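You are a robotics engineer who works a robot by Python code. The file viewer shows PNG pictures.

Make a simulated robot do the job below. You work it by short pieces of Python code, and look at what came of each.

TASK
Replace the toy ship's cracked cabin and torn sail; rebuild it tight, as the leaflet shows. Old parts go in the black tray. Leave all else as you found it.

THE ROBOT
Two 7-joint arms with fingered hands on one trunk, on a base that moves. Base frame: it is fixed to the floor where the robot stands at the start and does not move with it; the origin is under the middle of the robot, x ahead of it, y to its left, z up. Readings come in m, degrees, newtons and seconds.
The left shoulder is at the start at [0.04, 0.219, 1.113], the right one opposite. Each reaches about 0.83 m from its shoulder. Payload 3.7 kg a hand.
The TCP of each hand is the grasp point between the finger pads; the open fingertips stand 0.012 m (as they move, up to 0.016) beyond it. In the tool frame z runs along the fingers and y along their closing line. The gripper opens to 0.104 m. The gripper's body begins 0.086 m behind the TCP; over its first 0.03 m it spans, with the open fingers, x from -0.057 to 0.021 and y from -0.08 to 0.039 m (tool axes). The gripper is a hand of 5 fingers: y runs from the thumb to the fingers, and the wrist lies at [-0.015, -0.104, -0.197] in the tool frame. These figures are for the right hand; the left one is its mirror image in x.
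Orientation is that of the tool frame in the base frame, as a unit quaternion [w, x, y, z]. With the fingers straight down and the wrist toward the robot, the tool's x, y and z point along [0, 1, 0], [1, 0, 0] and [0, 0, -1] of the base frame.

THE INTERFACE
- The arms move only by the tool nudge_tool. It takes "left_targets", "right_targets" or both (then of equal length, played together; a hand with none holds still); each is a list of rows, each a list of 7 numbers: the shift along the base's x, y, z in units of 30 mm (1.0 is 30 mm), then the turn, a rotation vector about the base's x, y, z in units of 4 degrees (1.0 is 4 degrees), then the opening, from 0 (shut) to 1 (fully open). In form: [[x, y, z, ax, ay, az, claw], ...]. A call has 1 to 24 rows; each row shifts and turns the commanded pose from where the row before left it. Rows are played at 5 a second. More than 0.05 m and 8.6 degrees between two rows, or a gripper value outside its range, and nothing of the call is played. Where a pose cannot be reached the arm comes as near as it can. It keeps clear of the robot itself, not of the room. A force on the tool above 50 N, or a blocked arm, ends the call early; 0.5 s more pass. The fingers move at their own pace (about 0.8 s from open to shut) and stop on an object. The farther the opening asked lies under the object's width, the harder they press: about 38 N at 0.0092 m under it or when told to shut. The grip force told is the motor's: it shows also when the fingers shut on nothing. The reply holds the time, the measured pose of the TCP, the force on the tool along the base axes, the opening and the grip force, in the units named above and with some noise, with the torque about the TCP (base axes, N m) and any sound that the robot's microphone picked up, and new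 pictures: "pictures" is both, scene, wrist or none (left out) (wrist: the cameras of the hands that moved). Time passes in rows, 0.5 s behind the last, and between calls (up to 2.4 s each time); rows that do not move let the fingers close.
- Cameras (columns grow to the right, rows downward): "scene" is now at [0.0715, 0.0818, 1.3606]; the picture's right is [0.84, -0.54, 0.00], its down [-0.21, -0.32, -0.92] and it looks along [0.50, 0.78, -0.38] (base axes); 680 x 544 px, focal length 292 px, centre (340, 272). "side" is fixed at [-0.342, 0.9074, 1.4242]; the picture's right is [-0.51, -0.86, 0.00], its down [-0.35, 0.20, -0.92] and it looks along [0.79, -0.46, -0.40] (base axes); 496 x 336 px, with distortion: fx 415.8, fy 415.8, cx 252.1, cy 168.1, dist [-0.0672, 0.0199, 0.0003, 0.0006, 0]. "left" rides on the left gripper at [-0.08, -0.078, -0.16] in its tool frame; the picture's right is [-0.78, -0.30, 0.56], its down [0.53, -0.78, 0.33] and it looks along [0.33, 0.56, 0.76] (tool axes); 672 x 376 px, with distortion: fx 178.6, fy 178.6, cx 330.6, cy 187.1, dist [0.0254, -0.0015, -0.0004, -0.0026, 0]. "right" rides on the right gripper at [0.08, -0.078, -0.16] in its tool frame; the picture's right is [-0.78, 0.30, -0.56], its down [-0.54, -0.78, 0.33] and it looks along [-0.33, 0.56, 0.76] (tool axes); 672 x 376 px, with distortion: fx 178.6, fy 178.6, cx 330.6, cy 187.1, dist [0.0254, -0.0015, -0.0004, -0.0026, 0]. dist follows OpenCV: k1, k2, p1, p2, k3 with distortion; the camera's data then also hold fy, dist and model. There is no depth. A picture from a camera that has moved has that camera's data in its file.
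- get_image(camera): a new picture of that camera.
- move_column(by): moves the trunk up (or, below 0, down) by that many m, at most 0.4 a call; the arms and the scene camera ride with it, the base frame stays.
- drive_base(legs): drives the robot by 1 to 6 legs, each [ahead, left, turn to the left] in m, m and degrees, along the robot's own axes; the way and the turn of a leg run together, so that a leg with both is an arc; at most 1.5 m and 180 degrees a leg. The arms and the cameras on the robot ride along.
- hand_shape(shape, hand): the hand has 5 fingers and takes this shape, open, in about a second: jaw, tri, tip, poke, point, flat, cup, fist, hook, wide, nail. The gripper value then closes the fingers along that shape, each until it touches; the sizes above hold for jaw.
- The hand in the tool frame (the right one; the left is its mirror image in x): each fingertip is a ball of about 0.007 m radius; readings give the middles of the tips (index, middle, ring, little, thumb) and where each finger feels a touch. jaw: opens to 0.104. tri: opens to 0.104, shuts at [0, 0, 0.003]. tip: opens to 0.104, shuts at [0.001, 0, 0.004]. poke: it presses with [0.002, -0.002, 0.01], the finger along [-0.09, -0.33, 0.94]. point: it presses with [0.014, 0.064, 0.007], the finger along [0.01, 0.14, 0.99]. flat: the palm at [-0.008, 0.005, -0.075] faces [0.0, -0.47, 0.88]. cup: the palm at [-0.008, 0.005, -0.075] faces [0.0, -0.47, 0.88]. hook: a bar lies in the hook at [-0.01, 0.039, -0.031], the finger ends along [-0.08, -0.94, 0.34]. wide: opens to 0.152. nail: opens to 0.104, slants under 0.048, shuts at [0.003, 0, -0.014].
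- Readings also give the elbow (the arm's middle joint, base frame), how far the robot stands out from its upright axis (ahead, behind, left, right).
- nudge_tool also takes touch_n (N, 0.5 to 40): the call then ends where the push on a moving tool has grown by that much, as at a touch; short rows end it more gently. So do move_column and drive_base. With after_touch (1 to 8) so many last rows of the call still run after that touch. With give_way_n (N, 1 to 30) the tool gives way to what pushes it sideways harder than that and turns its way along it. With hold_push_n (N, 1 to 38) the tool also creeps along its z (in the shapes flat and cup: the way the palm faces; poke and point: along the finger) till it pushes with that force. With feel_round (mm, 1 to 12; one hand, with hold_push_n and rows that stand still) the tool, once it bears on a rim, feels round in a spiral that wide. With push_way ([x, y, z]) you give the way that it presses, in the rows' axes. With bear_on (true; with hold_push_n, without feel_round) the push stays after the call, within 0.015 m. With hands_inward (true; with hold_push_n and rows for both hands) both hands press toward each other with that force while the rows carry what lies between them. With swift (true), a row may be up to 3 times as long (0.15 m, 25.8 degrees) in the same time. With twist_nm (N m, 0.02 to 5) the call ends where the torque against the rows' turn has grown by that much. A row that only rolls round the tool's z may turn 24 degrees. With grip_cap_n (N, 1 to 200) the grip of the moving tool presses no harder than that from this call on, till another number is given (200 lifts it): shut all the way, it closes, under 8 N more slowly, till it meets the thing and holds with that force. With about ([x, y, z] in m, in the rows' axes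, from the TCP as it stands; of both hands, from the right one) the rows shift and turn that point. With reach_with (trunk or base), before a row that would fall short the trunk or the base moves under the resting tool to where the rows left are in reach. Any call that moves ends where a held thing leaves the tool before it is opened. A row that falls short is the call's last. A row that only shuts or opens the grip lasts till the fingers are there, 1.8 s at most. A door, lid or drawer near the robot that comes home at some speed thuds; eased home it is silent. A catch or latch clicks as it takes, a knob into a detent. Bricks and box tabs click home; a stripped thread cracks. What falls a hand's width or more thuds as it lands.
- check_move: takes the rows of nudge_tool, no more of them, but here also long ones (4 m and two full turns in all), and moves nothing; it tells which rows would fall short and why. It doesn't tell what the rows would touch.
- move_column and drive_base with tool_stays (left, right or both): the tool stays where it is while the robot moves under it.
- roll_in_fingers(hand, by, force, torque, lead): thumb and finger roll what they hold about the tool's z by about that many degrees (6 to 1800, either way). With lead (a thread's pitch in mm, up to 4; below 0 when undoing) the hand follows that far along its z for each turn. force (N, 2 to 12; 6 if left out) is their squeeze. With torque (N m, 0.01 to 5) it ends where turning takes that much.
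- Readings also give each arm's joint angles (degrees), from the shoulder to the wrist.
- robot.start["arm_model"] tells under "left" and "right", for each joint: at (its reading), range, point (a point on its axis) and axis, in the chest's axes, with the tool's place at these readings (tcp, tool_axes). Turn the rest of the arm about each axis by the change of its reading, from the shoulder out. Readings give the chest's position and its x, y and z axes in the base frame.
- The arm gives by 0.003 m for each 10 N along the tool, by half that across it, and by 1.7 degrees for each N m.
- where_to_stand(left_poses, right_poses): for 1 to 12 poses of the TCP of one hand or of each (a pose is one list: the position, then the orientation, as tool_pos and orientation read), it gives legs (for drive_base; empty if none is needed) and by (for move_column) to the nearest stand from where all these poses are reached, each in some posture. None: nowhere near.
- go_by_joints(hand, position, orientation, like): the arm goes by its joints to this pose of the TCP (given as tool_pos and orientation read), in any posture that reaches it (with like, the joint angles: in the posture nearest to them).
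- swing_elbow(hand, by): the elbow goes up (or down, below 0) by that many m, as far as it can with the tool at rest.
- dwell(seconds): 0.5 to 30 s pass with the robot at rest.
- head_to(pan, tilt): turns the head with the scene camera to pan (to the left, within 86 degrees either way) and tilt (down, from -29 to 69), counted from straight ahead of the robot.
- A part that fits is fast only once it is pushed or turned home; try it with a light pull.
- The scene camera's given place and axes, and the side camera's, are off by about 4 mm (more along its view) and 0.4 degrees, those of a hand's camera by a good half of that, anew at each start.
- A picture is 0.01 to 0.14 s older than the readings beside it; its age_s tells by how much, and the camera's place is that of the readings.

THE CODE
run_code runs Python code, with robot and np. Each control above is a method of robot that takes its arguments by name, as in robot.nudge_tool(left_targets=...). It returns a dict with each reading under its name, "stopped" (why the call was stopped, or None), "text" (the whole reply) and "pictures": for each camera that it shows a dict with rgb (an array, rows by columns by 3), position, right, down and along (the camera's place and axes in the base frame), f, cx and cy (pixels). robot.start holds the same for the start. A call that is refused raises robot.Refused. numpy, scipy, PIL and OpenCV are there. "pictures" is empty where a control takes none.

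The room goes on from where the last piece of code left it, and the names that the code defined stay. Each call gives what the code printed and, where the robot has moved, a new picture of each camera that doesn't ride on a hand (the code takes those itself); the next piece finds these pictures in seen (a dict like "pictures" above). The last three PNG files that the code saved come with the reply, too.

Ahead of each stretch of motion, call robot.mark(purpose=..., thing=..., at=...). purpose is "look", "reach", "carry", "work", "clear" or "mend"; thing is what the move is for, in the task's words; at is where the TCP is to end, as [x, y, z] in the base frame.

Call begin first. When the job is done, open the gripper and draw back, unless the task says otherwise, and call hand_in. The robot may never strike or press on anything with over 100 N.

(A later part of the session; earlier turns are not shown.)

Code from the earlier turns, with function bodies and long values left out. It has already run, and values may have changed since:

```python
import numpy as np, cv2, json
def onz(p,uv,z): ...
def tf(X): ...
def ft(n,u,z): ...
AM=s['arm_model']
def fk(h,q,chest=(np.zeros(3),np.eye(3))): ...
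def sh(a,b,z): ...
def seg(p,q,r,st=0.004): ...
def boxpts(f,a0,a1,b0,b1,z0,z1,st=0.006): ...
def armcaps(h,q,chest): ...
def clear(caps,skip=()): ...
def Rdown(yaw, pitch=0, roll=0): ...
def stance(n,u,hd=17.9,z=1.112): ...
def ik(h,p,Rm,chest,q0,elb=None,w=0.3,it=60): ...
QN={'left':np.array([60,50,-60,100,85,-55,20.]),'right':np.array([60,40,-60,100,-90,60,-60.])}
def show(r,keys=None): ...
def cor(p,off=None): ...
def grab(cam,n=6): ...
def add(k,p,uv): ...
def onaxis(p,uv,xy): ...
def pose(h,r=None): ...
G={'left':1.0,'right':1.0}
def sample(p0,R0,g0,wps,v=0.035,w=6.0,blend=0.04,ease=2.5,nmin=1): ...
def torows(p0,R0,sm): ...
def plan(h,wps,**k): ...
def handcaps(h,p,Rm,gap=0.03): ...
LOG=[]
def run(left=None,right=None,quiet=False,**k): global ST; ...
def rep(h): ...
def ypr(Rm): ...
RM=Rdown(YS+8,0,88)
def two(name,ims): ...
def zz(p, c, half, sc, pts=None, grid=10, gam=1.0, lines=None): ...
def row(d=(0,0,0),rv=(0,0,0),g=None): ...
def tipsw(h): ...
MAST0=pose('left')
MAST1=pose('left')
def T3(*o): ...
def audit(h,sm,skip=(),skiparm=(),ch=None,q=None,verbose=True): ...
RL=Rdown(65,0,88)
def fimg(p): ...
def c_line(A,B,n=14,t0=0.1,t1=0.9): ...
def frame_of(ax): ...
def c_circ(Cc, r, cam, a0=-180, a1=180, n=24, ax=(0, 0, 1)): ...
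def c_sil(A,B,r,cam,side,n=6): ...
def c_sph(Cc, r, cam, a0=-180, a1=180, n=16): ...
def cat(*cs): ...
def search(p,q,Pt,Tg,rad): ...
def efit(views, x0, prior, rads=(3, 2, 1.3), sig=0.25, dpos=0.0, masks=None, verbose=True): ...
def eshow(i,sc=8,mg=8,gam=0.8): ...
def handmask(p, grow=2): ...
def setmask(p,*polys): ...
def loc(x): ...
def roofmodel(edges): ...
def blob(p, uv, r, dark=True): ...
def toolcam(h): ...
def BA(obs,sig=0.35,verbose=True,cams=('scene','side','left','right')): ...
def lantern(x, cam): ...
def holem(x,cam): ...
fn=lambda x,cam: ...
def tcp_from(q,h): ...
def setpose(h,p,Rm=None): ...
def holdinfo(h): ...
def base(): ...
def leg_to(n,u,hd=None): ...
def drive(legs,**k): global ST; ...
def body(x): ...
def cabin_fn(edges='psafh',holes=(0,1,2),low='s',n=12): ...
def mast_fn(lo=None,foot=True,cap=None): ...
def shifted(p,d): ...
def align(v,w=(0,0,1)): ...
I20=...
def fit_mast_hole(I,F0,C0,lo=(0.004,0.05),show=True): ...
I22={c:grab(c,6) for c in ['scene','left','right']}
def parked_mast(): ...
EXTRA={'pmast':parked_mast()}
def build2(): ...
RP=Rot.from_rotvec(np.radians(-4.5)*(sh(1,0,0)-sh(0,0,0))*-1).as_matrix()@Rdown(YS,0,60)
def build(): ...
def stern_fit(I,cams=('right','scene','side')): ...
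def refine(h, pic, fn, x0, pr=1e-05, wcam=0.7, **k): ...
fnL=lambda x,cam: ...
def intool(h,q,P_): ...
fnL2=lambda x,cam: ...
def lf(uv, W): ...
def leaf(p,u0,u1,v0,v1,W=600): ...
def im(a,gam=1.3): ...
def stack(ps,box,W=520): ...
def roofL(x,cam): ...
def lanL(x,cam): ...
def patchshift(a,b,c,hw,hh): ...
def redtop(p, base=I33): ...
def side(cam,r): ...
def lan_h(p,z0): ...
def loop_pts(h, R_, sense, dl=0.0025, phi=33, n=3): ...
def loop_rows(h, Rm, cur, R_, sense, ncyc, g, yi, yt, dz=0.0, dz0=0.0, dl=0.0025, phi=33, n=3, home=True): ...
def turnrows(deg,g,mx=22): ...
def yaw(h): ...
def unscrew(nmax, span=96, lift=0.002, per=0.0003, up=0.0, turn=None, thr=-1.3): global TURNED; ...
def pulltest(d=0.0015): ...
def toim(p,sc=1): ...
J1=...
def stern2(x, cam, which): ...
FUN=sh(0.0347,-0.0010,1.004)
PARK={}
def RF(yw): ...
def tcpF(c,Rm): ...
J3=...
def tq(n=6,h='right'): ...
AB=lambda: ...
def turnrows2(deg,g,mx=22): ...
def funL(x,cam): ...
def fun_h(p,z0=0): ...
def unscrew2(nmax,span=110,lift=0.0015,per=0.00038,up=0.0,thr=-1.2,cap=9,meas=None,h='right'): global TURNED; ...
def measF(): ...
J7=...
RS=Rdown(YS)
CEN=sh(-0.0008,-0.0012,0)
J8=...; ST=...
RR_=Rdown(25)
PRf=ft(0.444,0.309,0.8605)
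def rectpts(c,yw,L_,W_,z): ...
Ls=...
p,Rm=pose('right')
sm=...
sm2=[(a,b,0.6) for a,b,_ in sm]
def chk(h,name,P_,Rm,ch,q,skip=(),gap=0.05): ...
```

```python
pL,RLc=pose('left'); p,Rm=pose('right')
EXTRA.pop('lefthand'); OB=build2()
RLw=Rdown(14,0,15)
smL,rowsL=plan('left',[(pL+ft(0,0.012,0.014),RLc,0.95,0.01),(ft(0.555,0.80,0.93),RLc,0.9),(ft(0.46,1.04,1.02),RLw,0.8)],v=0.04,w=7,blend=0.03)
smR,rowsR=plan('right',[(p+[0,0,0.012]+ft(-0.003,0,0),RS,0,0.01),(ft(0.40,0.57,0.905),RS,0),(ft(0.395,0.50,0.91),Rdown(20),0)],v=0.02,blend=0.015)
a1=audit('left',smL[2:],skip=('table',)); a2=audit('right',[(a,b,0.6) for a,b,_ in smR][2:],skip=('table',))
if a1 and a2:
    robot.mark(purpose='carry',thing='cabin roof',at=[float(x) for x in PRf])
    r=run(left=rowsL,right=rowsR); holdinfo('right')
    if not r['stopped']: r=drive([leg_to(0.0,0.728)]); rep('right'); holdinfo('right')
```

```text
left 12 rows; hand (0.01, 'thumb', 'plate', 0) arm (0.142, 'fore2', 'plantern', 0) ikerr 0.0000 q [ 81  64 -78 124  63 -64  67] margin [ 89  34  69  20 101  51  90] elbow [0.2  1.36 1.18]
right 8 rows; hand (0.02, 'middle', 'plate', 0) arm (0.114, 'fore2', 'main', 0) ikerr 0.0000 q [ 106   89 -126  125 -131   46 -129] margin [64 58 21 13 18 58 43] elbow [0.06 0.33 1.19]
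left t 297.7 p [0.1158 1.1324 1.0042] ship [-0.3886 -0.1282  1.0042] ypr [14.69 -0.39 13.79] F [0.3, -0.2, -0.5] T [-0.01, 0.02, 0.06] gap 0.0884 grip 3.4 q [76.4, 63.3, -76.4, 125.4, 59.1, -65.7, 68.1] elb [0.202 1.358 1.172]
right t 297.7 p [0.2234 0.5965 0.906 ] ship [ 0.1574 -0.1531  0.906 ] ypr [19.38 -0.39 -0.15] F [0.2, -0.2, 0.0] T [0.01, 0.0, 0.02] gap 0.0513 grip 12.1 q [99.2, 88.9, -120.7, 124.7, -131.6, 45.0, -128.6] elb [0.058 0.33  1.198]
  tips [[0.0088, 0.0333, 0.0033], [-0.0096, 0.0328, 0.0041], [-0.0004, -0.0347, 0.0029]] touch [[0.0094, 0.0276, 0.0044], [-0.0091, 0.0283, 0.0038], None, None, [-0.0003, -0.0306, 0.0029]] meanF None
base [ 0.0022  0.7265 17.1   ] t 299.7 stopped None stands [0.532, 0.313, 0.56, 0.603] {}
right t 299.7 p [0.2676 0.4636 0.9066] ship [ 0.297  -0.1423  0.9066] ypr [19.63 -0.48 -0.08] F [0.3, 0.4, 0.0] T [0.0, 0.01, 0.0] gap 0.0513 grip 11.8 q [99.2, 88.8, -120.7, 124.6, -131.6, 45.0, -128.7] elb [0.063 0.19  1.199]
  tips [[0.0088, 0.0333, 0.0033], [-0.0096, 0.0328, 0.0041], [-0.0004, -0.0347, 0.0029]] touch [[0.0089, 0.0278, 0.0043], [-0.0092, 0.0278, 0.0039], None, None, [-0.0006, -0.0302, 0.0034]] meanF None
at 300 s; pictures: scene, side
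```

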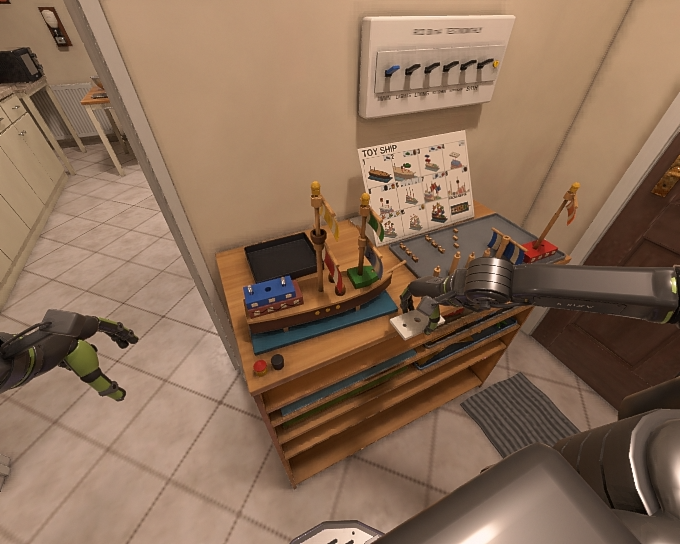

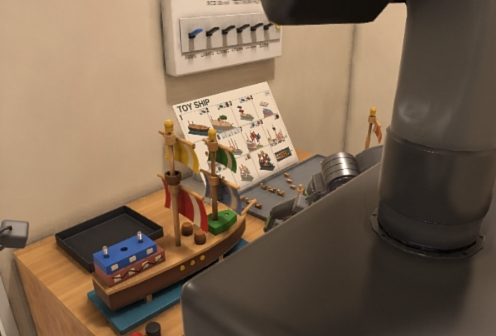

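```python
J13={c:grab(c,3) for c in ['right','scene']}
two('a.png',[zz(J13['right'],PRf,(110,80),5,lines=Ls,grid=0),toim(J13['right'],1.2)])
p,Rm=pose('right')
RR_=Rdown(24); PRf=ft(0.4435,0.308,0.8605)
sm,rows=plan('right',[(ft(0.43,0.315,0.90),RR_,0),(PRf+[0,0,0.02],RR_,0,0.02),(PRf+[0,0,0.007],RR_,0,0.012)],v=0.03,blend=0.02)
ok=audit('right',[(a,b,0.6) for a,b,_ in sm],skip=('table',))
print(robot.check_move(right_targets=rows)['text'][:600])
```

```text
right box (235, 135) sc 5
right 7 rows; hand (0.025, 'index', 'plate', 6) arm (0.142, 'fore2', 'bluesail', 6) ikerr 0.0000 q [  96   82 -123  106 -121   30 -144] margin [71 59 24 21 33 71 25] elbow [0.1  0.19 1.2 ]
every row is in reach
right fingertips at the last pose, as now bent (base frame): [[0.353, 0.451, 0.864], [0.36, 0.435, 0.864], [0.332, 0.405, 0.933], [0.337, 0.394, 0.938], [0.294, 0.415, 0.865]]
at 300 s; pictures: scene, side, a.png
```

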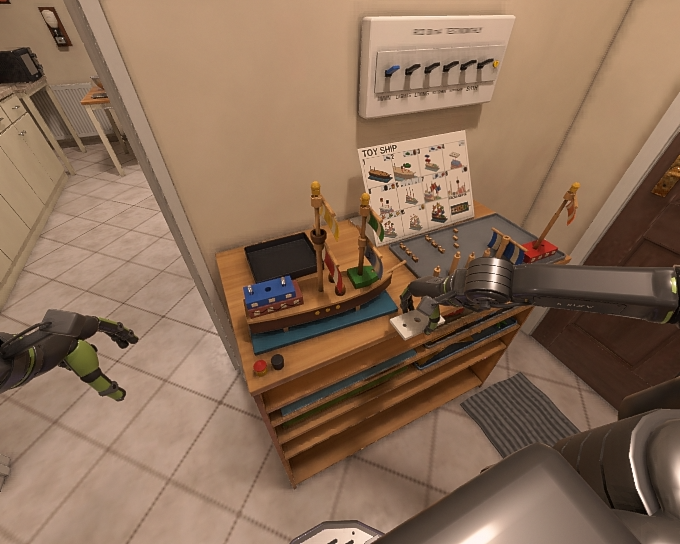

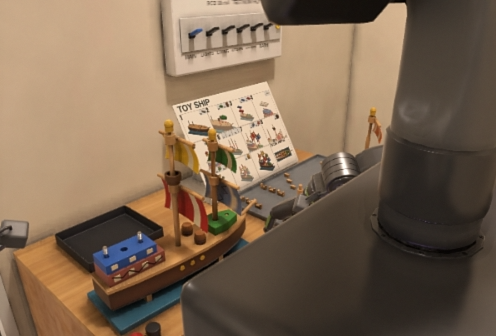

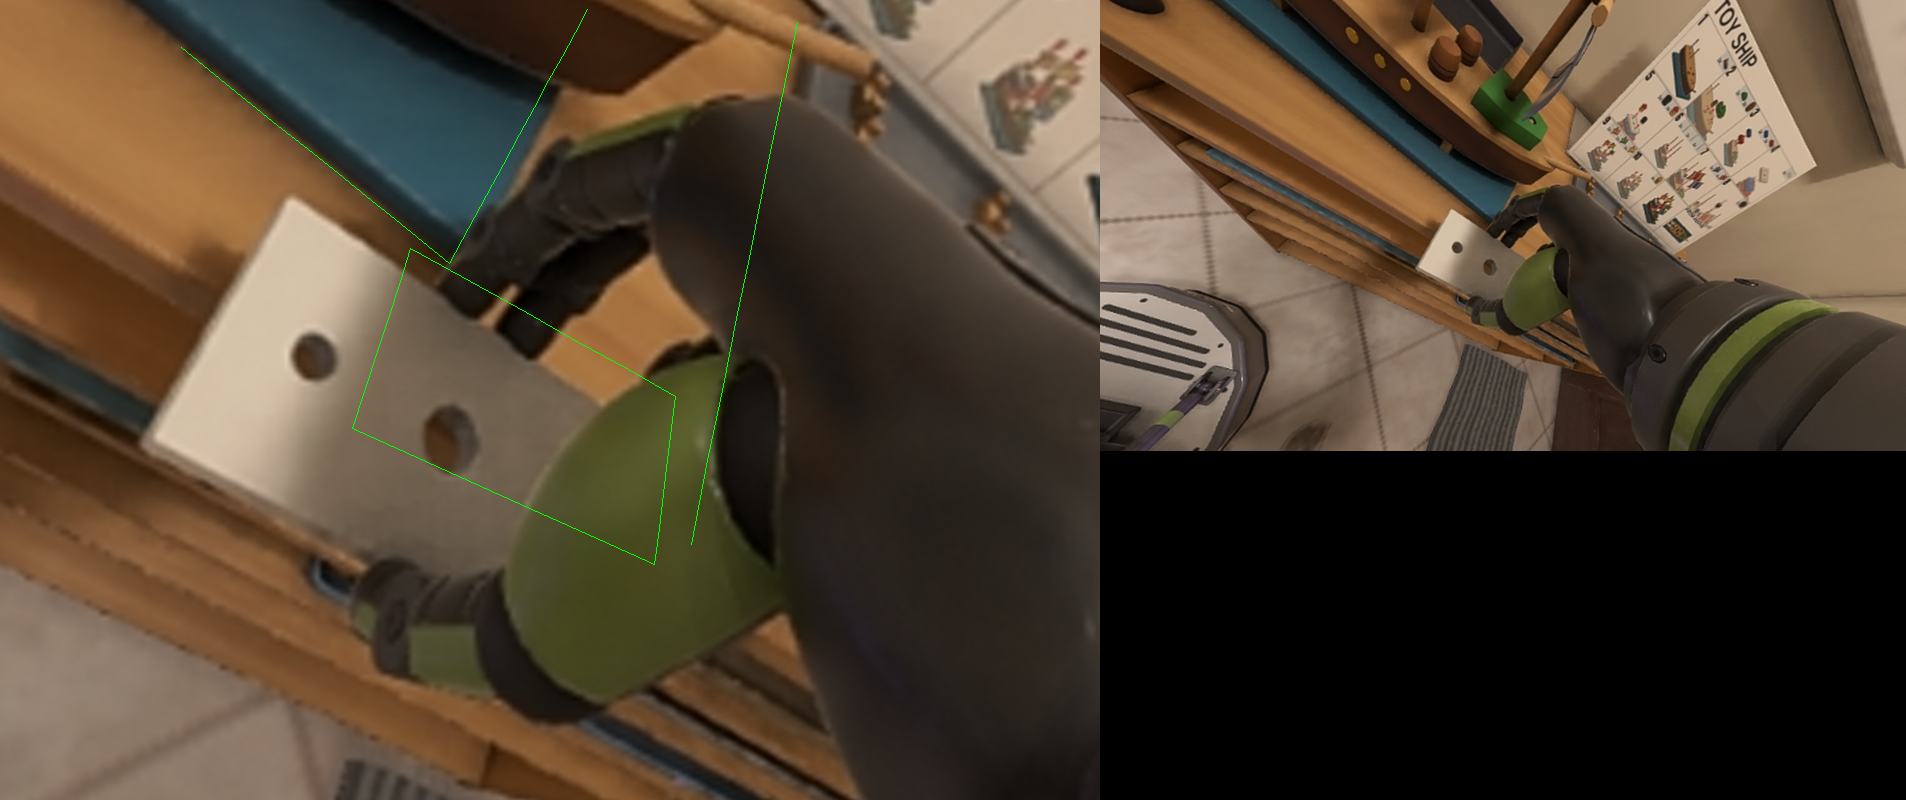

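```python
RR_=Rdown(25); PRf=ft(0.443,0.304,0.8605)
sm,rows=plan('right',[(ft(0.432,0.31,0.90),RR_,0),(PRf+[0,0,0.02],RR_,0,0.02),(PRf+[0,0,0.006],RR_,0,0.012)],v=0.03,blend=0.02)
if audit('right',[(a,b,0.6) for a,b,_ in sm],skip=('table',)):
    r=run(right=rows)
    if not r['stopped']:
        r=run(right=[row((0,0,-0.002),g=0)]+[row((0,0,-0.0012),g=0)]*7,touch_n=1.5); holdinfo('right')
    J14={c:grab(c,3) for c in ['right','scene']}
    two('a.png',[zz(J14['right'],PRf,(90,70),5,grid=0),zz(J14['scene'],PRf,(50,45),7,grid=0)])
```

```text
right 7 rows; hand (0.029, 'index', 'plate', 5) arm (0.146, 'fore2', 'bluesail', 5) ikerr 0.0000 q [  96   82 -123  105 -118   29 -148] margin [70 59 24 21 33 71 21] elbow [0.1  0.19 1.2 ]
right t 301.7 p [0.328  0.4258 0.8665] ship [ 0.3483 -0.0928  0.8665] ypr [24.81  0.03 -0.16] F [0.3, 0.4, -0.2] T [-0.02, 0.01, 0.02] gap 0.0513 grip 12.1 q [94.0, 83.0, -121.4, 105.1, -117.2, 28.9, -149.3] elb [0.092 0.195 1.199]
right t 303.4 p [0.3251 0.425  0.8622] ship [ 0.3484 -0.0958  0.8622] ypr [24.81  0.1  -0.06] F [-0.4, -0.6, 1.2] T [0.01, -0.01, -0.02] gap 0.0513 grip 11.9 q [93.2, 82.7, -121.5, 104.8, -118.4, 28.0, -148.2] elb [0.095 0.193 1.198]
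  STOPPED: stopped in row 6 (right hand): the force on the tool changed by as much as was asked; the commanded pose now lies on the row's line, as far along as the tool got
  extra {'stopped in row 6 (right hand)': "the force on the tool changed by as much as was asked; the commanded pose now lies on the row's line, as far along as the tool got"}
  tips [[0.0088, 0.0333, 0.0033], [-0.0097, 0.0321, 0.0033], [0.0016, -0.0354, 0.0038]] touch [[0.009, 0.0276, 0.0043], [-0.0097, 0.0282, 0.0047], None, None, [0.0009, -0.0296, 0.0027]] meanF None
right box (236, 150) sc 5
scene box (370, 265) sc 7
at 303 s; pictures: scene, side, a.png
```

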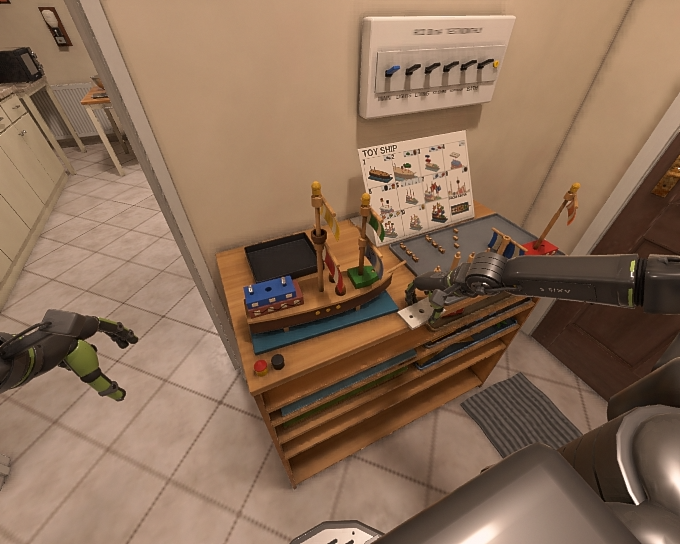

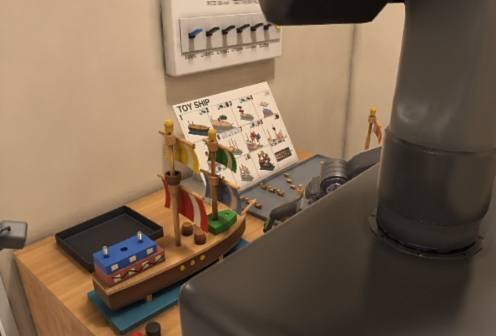

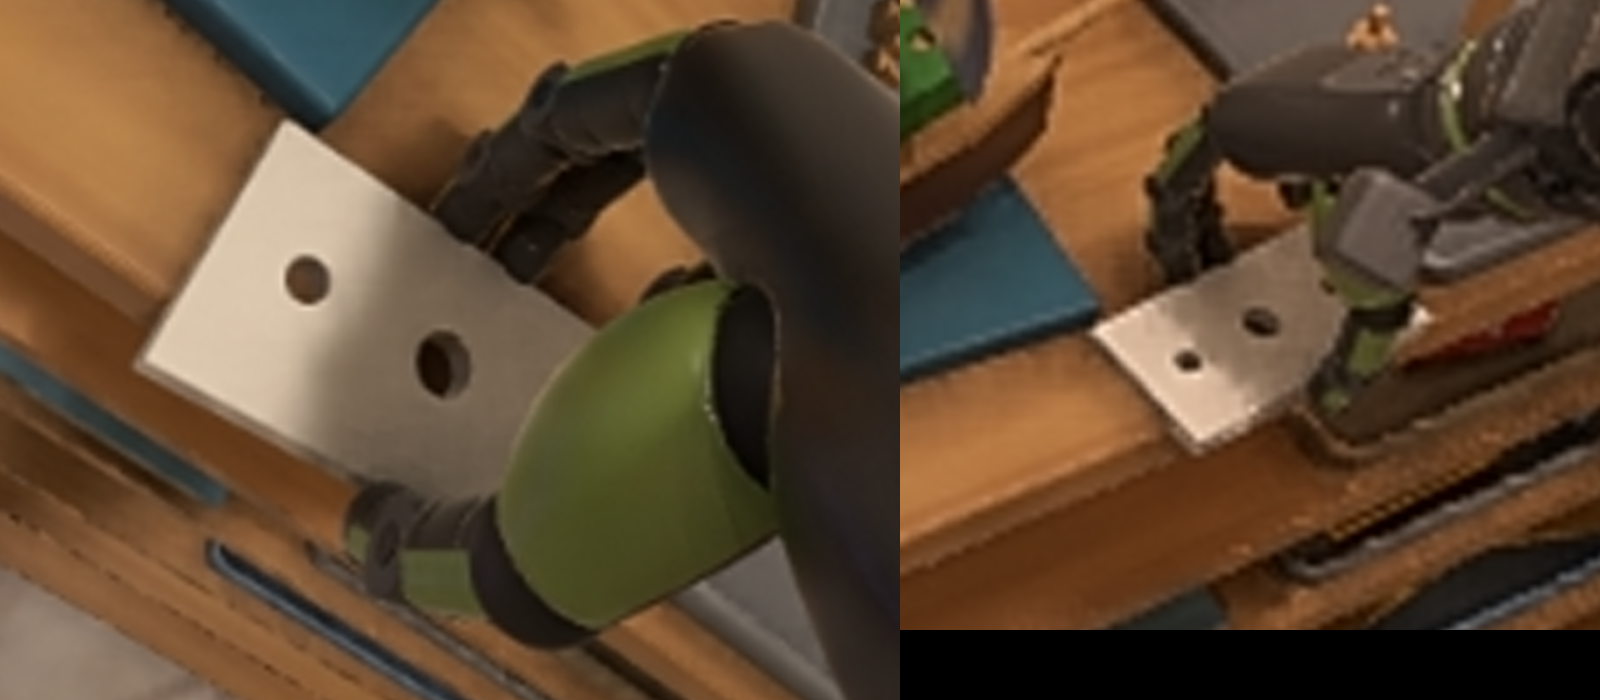

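```python
p,Rm=pose('right'); PARK['roof']=(np.array([0.3262,0.4252,0.8618]),RR_)
wps=[(p+[0,0,0.03],RR_,0.64,0.018),(ft(0.40,0.36,0.925),Rdown(20),0.64),(ft(0.40,0.57,0.99),RS,0.66),(ft(0.46,0.645,1.025),RS,0.66),(CEN+[0,0,1.02],RS,0.66),(CEN+[0,0,0.998],RS,0.66,0.015)]
sm,rows=plan('right',wps,v=0.04,blend=0.03)
OB['cabins']=OB['cabins'][OB['cabins'][:,2]<0.978]
if audit('right',sm,skip=('table',)):
    robot.mark(purpose='reach',thing='blue cabin',at=[float(x) for x in CEN+[0,0,0.9735]])
    r=run(right=[row(g=0.63),row(g=0.63)]+rows)
    J15={c:grab(c,3) for c in ['right','scene','left']}
    pts=[sh(-0.0358,-0.0012,0.997),sh(0.0342,-0.0012,0.997),CEN+[0,0,0.977]]
    two('a.png',[zz(J15['right'],CEN+[0,0,0.977],(70,60),6,grid=0,pts=pts),zz(J15['scene'],PRf,(50,45),7,grid=0)])
```

```text
right 19 rows; hand (0.014, 'index', 'cabins', 18) arm (0.045, 'fore2', 'main', 18) ikerr 0.0000 q [  99   26 -103   97 -120   71  -98] margin [66 49 26  6 30 33 22] elbow [0.33 0.38 1.24]
right t 308.7 p [0.3356 0.789  0.9984] ship [-0.0023  0.0022  0.9984] ypr [14.38 -0.18  0.14] F [-0.5, 0.0, -0.3] T [-0.02, -0.04, -0.06] gap 0.0696 grip 0.1 q [98.4, 26.7, -102.6, 96.7, -120.7, 71.4, -99.0] elb [0.327 0.378 1.246]
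right box (246, 168) sc 6
scene box (371, 265) sc 7
at 309 s; pictures: scene, side, a.png
```

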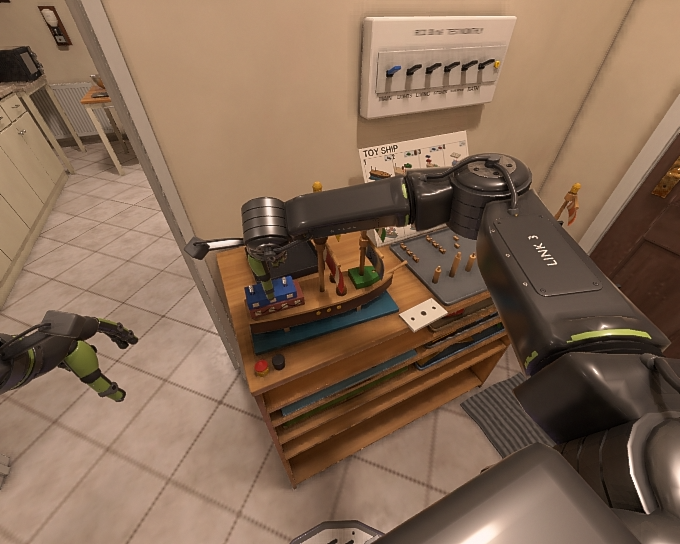

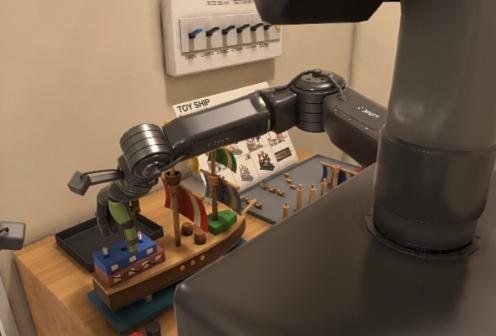

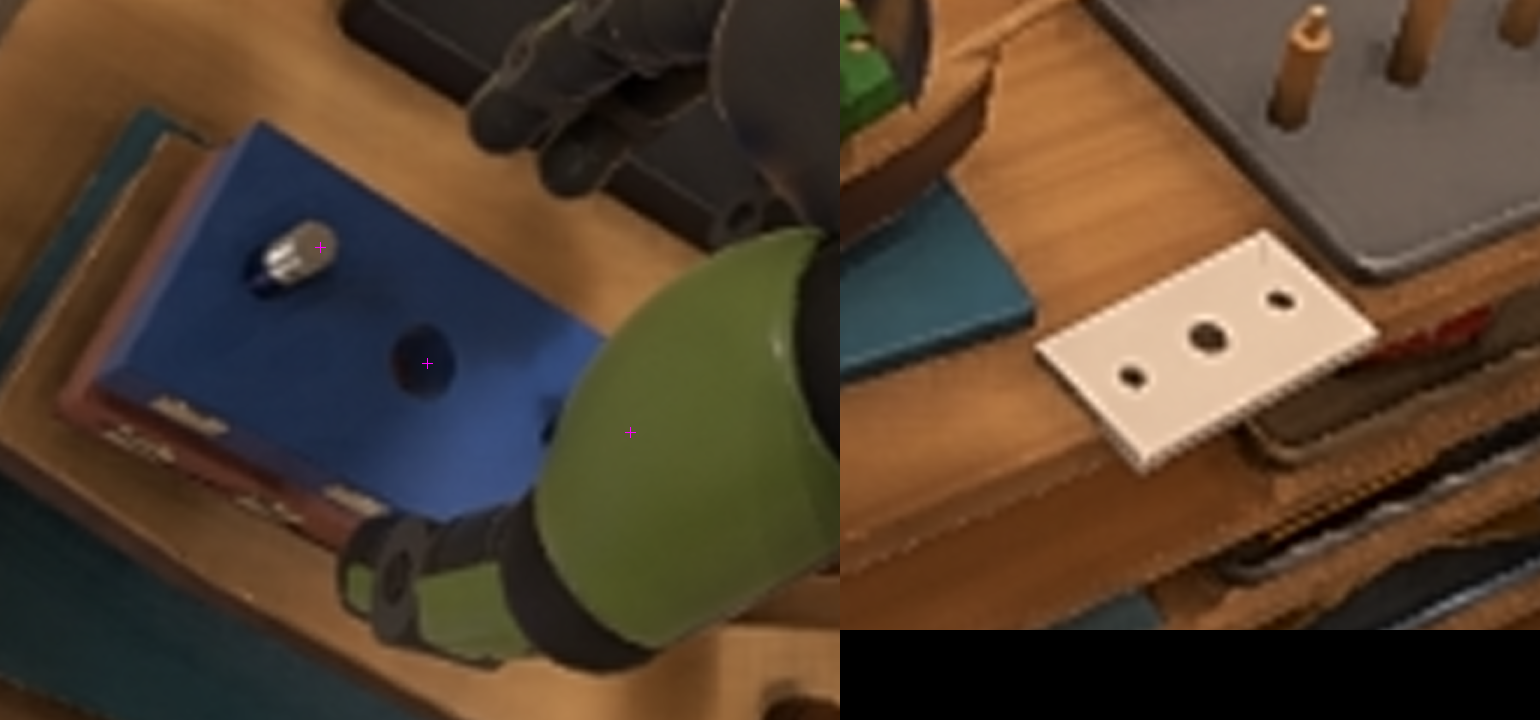

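```python
PGb=sh(-0.0012,-0.0012,0.9735)
sm,rows=plan('right',[(PGb+[0,0,0.012],RS,0.64),(PGb,RS,0.62,0.008)],v=0.012,ease=1.5,blend=0.005)
r=run(right=rows+[row(g=0),row(g=0)],grip_cap_n=12); holdinfo('right')
J16={c:grab(c,3) for c in ['right']}; BLUEREF=(J16,pose('right'))
if ST.get('right_touch'):
    robot.mark(purpose='carry',thing='blue cabin',at=[float(x) for x in PARK['roof'][0]+[0,0,0.012]])
    r=run(right=[row((0,0,0.003),g=0)]+[row((0,0,0.005),g=0)]*9,touch_n=5); holdinfo('right')
    J17={c:grab(c,3) for c in ['right','left','side']}
    two('a.png',[zz(J16['right'],PGb,(70,60),5,grid=0),zz(J17['right'],pose('right')[0],(70,60),5,grid=0),zz(J17['side'],CEN+[0,0,0.98],(45,45),6,grid=0)])
```

```text
right t 312.2 p [0.3319 0.7867 0.9742] ship [-0.001  -0.0019  0.9742] ypr [13.81 -0.02  0.16] F [1.6, 1.2, -0.5] T [-0.01, -0.03, -0.02] gap 0.0477 grip 11.7 q [96.0, 26.9, -104.1, 97.6, -123.9, 70.5, -96.2] elb [0.327 0.377 1.232]
  tips [[0.0089, 0.0318, 0.0041], [-0.007, 0.0317, 0.0037], [0.0003, -0.0304, 0.0029]] touch [[0.0086, 0.0268, 0.0037], [-0.0081, 0.0274, 0.0041], None, None, [-0.0002, -0.0256, 0.003]] meanF [0.53, -0.05, 0.04]
right t 314.6 p [0.3319 0.7841 1.0217] ship [ 0.0015 -0.0025  1.0217] ypr [13.65 -0.18  0.14] F [0.4, -0.1, -0.7] T [-0.02, 0.0, -0.01] gap 0.0473 grip 12.0 q [100.6, 27.6, -101.2, 97.9, -118.4, 73.6, -99.8] elb [0.324 0.376 1.255]
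  tips [[0.0089, 0.0318, 0.0041], [-0.007, 0.0317, 0.0037], [0.0003, -0.0304, 0.0029]] touch [[0.0085, 0.027, 0.0044], [-0.0081, 0.027, 0.0041], None, None, [-0.0002, -0.0252, 0.003]] meanF None
right box (255, 159) sc 5
right box (257, 160) sc 5
side box (78, 202) sc 6
at 315 s; pictures: scene, side, a.png
```

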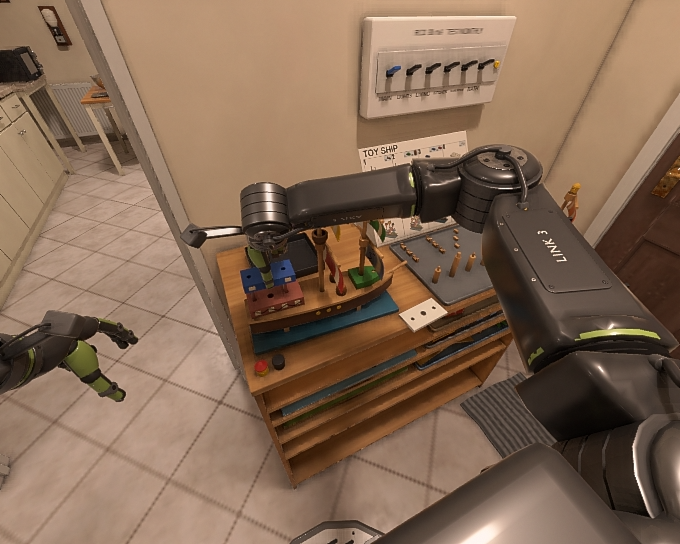

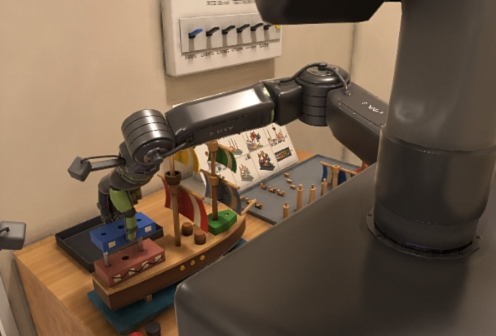

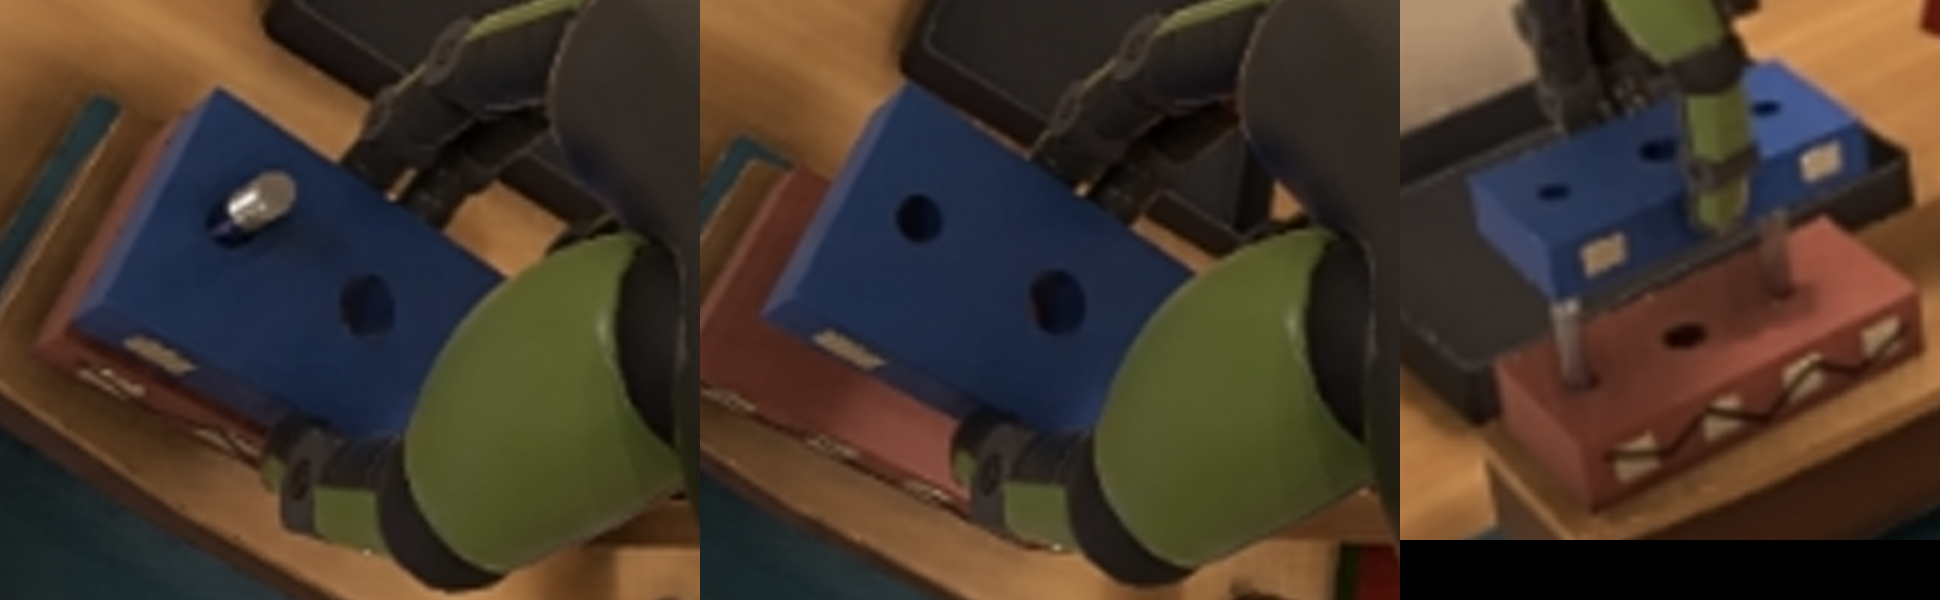

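```python
print(OB['dowels'][:,2].max(), OB['dowels'][0])
EXTRA['dowels']=np.vstack([seg(sh(a,-0.0012,0.93),sh(a,-0.0012,0.9935),0.004) for a in(-0.0362,0.0338)])
EXTRA['cabins']=boxpts(sh,-0.05,0.068,-0.030,0.028,0.93,0.957,0.006)
EXTRA['proof']=np.array([list(q_)+[0] for q_ in rectpts(PARK['roof'][0],25,0.055,0.029,0.858)])
OB=build2()
p,Rm=pose('right'); PB_=PARK['roof'][0]*[1,1,0]+ft(0.002,0,0.8752)
smR,rowsR=plan('right',[(p+[0,0,0.008],RS,0,0.01),(ft(0.46,0.64,1.028),RS,0),(ft(0.395,0.56,0.99),RS,0),(ft(0.395,0.37,0.935),Rdown(20),0),(ft(0.437,0.308,0.92),RR_,0),(PB_+[0,0,0.02],RR_,0,0.02),(PB_+[0,0,0.006],RR_,0,0.012)],v=0.037,blend=0.025)
a2=audit('right',[(a,b,0.5) for a,b,_ in smR],skip=('table',))
PGo=sh(0.007,-0.0012,0.9545)
smL,rowsL=plan('left',[(ft(0.50,0.76,1.045),Rdown(14,0,5),0.72),(PGo+[0,0,0.085],RS,0.70),(PGo+[0,0,0.03],RS,0.70,0.018)],v=0.03,blend=0.03)
a1=audit('left',smL,skip=('table',))
print(clear(handcaps('left',PGo,RS,0.066),('cabins',)))
nw=len(rowsR)-len(rowsL); print(len(rowsR),len(rowsL))
def hh(smL,smR,nw=0):
    best=9
    for i in range(max(len(smR),len(smL)+nw)):
        a=smL[int(np.clip(i-nw,0,len(smL)-1))]; b=smR[min(i,len(smR)-1)]
        A=handcaps('left',a[0],a[1],a[2]*0.104);B=handcaps('right',b[0],b[1],b[2]*0.104)
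        for x in A.values():
            for y in B.values():
                P1=np.linspace(x[0],x[1],5);P2=np.linspace(y[0],y[1],5); best=min(best,np.linalg.norm(P1[:,None]-P2[None],axis=2).min()-x[2]-y[2])
    return round(best,3)
print('hand-hand',hh(smL,smR,nw))
if a1 and a2 and hh(smL,smR,nw)>0.04:
    r=run(right=rowsR,left=[row(g=G['left'])]*nw+rowsL)
    if not r['stopped']:
        r=run(right=[row((0,0,-0.002),g=0)]+[row((0,0,-0.0012),g=0)]*7,touch_n=1.5); holdinfo('right')
    J18={c:grab(c,3) for c in ['right','scene','left']}
    pts=[sh(-0.0362,-0.0012,0.997),sh(0.0338,-0.0012,0.997),sh(-0.0012,-0.0012,0.957)]
    two('a.png',[zz(J18['right'],PB_,(90,70),5,grid=0),zz(J18['left'],CEN+[0,0,0.96],(80,70),5,grid=0,pts=pts)])
```

```text
1.0 [0.3255 0.8202 0.93   0.004 ]
right 19 rows; hand (0.013, 'index', 'proof', 18) arm (0.057, 'fore2', 'main', 0) ikerr 0.0000 q [  95   84 -120  106 -116   32 -151] margin [67 50 27  5 30 33 18] elbow [0.09 0.19 1.2 ]
left 16 rows; hand (0.018, 'cam', 'main', 13) arm (0.099, 'fore2', 'main', 14) ikerr 0.0000 q [ 84   4 -87  79  48 -80  74] margin [ 81  27  60  19 105  29  95] elbow [0.36 0.94 1.18]
(0.005, 'little', 'dowels')
19 16
hand-hand 0.067
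left t 319.3 p [0.3334 0.7792 0.9852] ship [ 0.0067 -0.0023  0.9852] ypr [14.13 -0.02  0.16] F [-0.4, -1.1, 0.5] T [-0.01, 0.02, 0.01] gap 0.0699 grip 0.1 q [84.7, 3.7, -87.1, 78.9, 48.9, -80.2, 74.5] elb [0.358 0.944 1.18 ]
right t 319.3 p [0.3279 0.4246 0.8805] ship [ 0.3494 -0.0932  0.8805] ypr [25.06  0.3  -0.6 ] F [-0.7, -0.3, -1.2] T [0.01, -0.04, 0.02] gap 0.0474 grip 12.0 q [91.3, 84.4, -116.1, 106.3, -115.4, 31.1, -151.4] elb [0.083 0.193 1.201]
right t 321.1 p [0.3289 0.4274 0.8757] ship [ 0.347  -0.0916  0.8757] ypr [24.91  0.26 -0.44] F [0.0, -0.9, 1.1] T [0.0, 0.02, -0.01] gap 0.0474 grip 11.6 q [90.5, 83.9, -116.1, 106.0, -116.3, 30.4, -150.5] elb [0.086 0.192 1.199]
  STOPPED: stopped in row 6 (right hand): the force on the tool changed by as much as was asked; the commanded pose now lies on the row's line, as far along as the tool got
  extra {'stopped in row 6 (right hand)': "the force on the tool changed by as much as was asked; the commanded pose now lies on the row's line, as far along as the tool got"}
  tips [[0.0089, 0.0318, 0.0041], [-0.007, 0.0317, 0.0037], [0.0003, -0.0304, 0.0029]] touch [[0.0087, 0.0273, 0.0039], [-0.0073, 0.0273, 0.0039], None, None, [0.0002, -0.025, 0.0026]] meanF None
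right box (234, 151) sc 5
left box (257, 156) sc 5
at 321 s; pictures: scene, side, a.png
```

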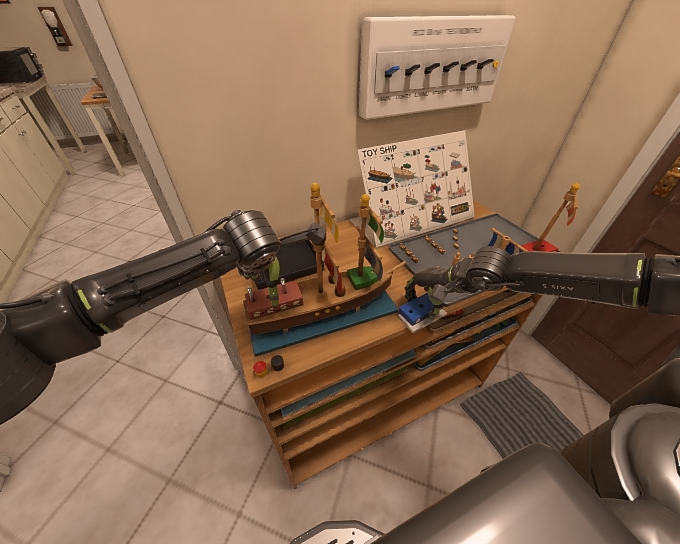

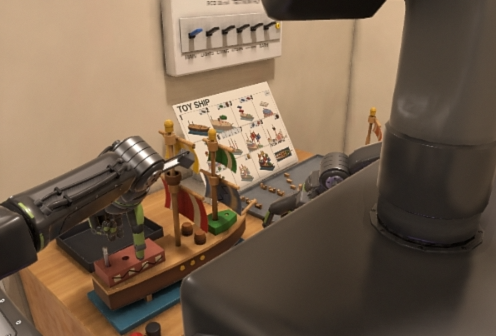

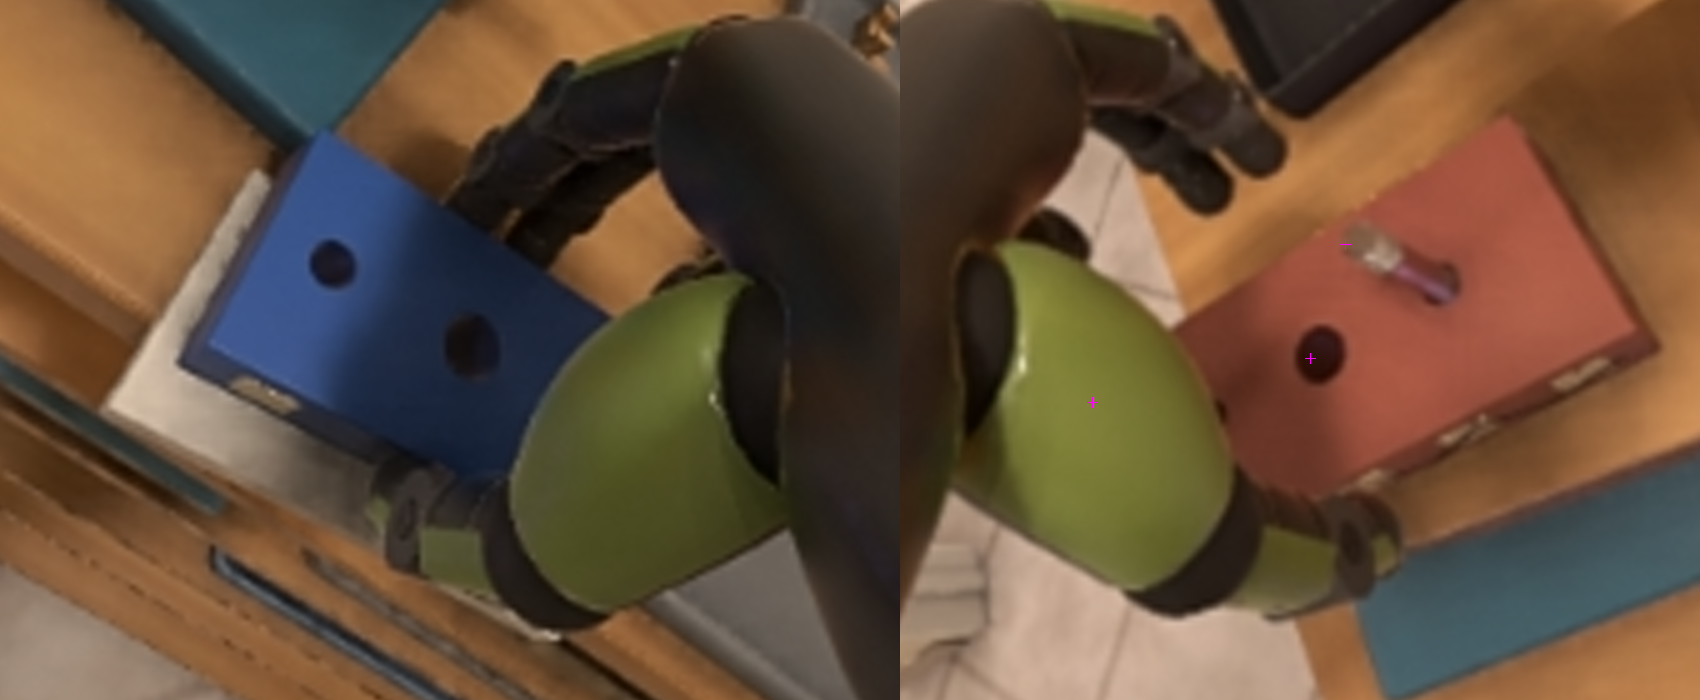

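```python
PARK['blue']=(np.array([0.3285,0.4265,0.8755]),RR_)
EXTRA['pblue']=np.array([list(q_)+[0] for q_ in rectpts(PARK['blue'][0],25,0.05,0.026,0.878)]); OB=build2()
Ls=[[ft(0.685,0.46,0.883),ft(0.685,0.655,0.883),ft(0.86,0.655,0.883),ft(0.86,0.46,0.883),ft(0.685,0.46,0.883)]]
Ls=[[a+(b-a)*t for a,b in zip(Ls[0][:-1],Ls[0][1:]) for t in np.linspace(0,1,10)]]
two('a.png',[zz(J3['right'],(130,120),(130,120),3,lines=Ls,grid=0),zz(J18['scene'],ft(0.77,0.56,0.87),(60,45),7,lines=Ls,grid=0)])
for st_ in [(0.0,0.45),(0.03,0.45),(0.03,0.38)]:
    ch=stance(st_[0],st_[1],17.1,1.204); print(st_)
    for yw,P_ in ((14,ft(0.755,0.58,0.877)),(0,ft(0.76,0.58,0.877)),(-15,ft(0.765,0.575,0.877)),(0,ft(0.76,0.585,0.95))):
        q=chk('left','tray %d'%yw,P_,Rdown(yw),ch,np.array(ST['left_joint angles']),('table','cabins'),0.066)
```

```text
right box (0, 0) sc 3
scene box (223, 215) sc 7
(0.0, 0.45)
  tray 14    [ 76   3 -90  16  77 -42  16] err 0.027 minmargin J4 14 (0.03, 'fore2', 'main') (0.007, 'cam', 'main') [0.35 0.66 1.13]
  tray 0     [ 76  -1 -79   4  89 -42 -18] err 0.043 minmargin J4 2 (0.03, 'fore2', 'dowels') (0.005, 'cam', 'main') [0.35 0.64 1.13]
  tray -15   [ 73   5 -74  16  91 -47 -32] err 0.070 minmargin J4 14 (0.027, 'fore2', 'dowels') (0.02, 'cam', 'main') [0.35 0.67 1.12]
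  tray 0     [ 83  -1 -77   4  86 -49 -17] err 0.022 minmargin J4 2 (0.055, 'fore2', 'main') (0.033, 'cam', 'main') [0.36 0.64 1.17]
(0.03, 0.45)
  tray 14    [ 76  10 -85  32  64 -45  27] err 0.000 minmargin J4 30 (0.044, 'fore2', 'main') (0.007, 'cam', 'main') [0.38 0.7  1.13]
  tray 0     [ 76   6 -79  19  81 -43  -6] err 0.000 minmargin J4 17 (0.052, 'fore2', 'dowels') (0.005, 'cam', 'main') [0.38 0.68 1.13]
  tray -15   [ 76   0 -73   4  95 -47 -40] err 0.025 minmargin J4 2 (0.047, 'fore2', 'dowels') (0.02, 'cam', 'main') [0.38 0.64 1.14]
  tray 0     [ 82  13 -80  33  77 -51   3] err 0.000 minmargin J4 30 (0.08, 'fore2', 'main') (0.033, 'cam', 'main') [0.38 0.71 1.16]
(0.03, 0.38)
  tray 14    [ 76  18 -85  35  69 -44  20] err 0.000 minmargin J4 33 (0.038, 'fore2', 'main') (0.007, 'cam', 'main') [0.37 0.67 1.13]
  tray 0     [ 76  13 -78  20  86 -43 -15] err 0.000 minmargin J4 18 (0.049, 'fore2', 'main') (0.005, 'cam', 'main') [0.38 0.64 1.13]
  tray -15   [ 75  12 -73  16  97 -49 -40] err 0.027 minmargin J4 14 (0.045, 'fore2', 'dowels') (0.02, 'cam', 'main') [0.38 0.64 1.13]
  tray 0     [ 81  20 -79  33  82 -51  -6] err 0.000 minmargin J4 30 (0.071, 'fore2', 'main') (0.033, 'cam', 'main') [0.38 0.68 1.16]
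at 321 s; pictures: a.png
```

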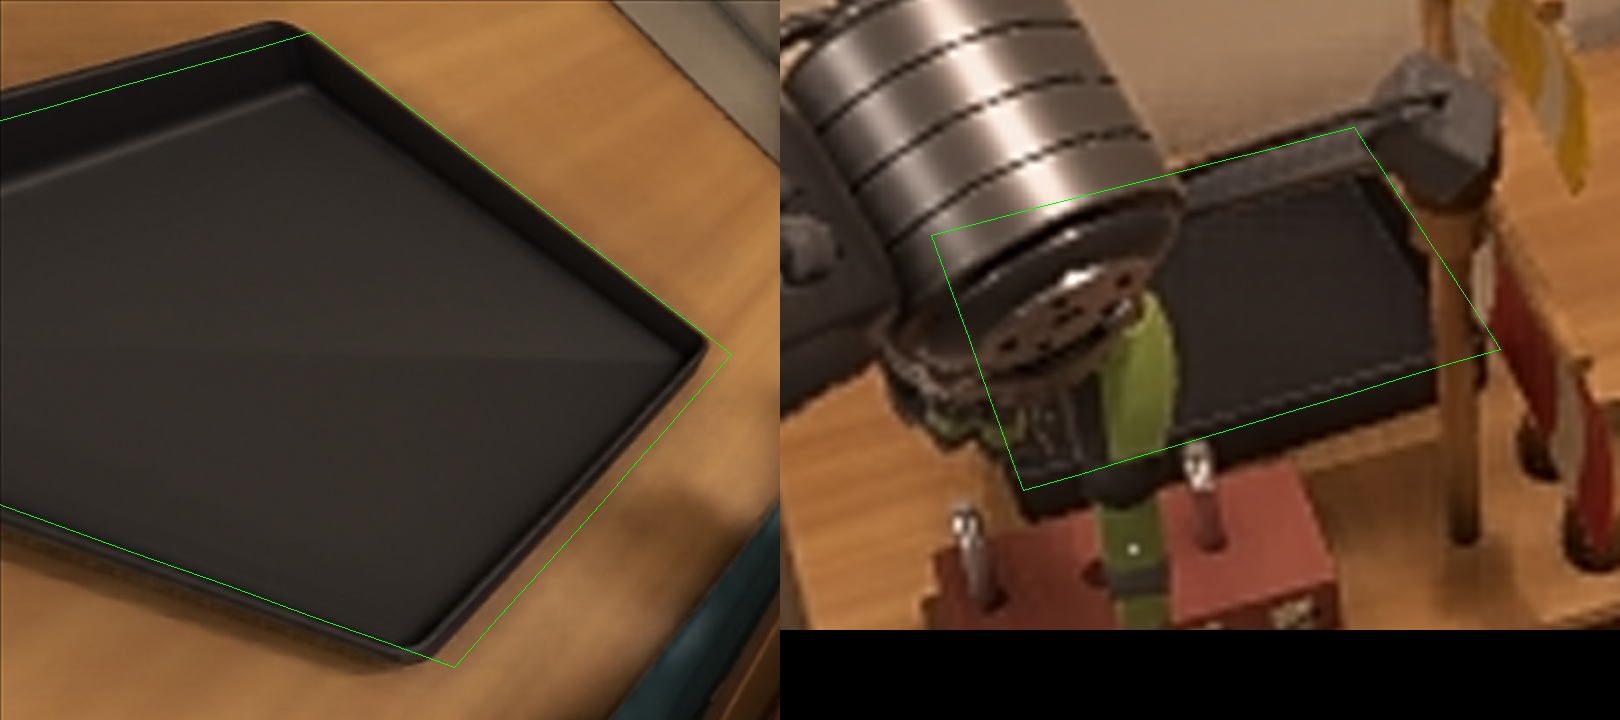

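```python
def trayfn(x,cam,which):
    n0,u0,n1,u1,z,th=x; c=np.array([(n0+n1)/2,(u0+u1)/2]); Rz=np.array([[np.cos(th),-np.sin(th)],[np.sin(th),np.cos(th)]])
    def T(n,u,z_=z): v=c+Rz@(np.array([n,u])-c); return ft(v[0],v[1],z_)
    E={'near':c_line(T(n0,u0),T(n0,u1),14),'far':c_line(T(n1,u0),T(n1,u1),14),'right':c_line(T(n0,u0),T(n1,u0),14),'left':c_line(T(n0,u1),T(n1,u1),14)}
    return cat(*[E[k] for k in which])
for z in(0.875,0.88):
    print(z,[np.round(tf(onz(cor(J3['right']),uv,z)),3) for uv in[(236,114),(139,222),(94,6)]])
print([np.round(tf(onz(cor(J13['scene']),uv,0.878)),3) for uv in[(245,247),(307,233),(253,281)]])
two('a.png',[zz(J13['scene'],ft(0.77,0.56,0.87),(55,40),8,grid=10),zz(J1['left'],(325,128),(55,40),8,grid=10)])
```

```text
0.875 [array([0.697, 0.457, 0.875]), array([0.694, 0.658, 0.875]), array([0.872, 0.457, 0.875])]
0.88 [array([0.697, 0.461, 0.88 ]), array([0.693, 0.659, 0.88 ]), array([0.868, 0.461, 0.88 ])]
[array([0.869, 0.652, 0.878]), array([0.86 , 0.453, 0.878]), array([0.707, 0.663, 0.878])]
scene box (228, 219) sc 8
left box (270, 88) sc 8
at 321 s; pictures: a.png
```

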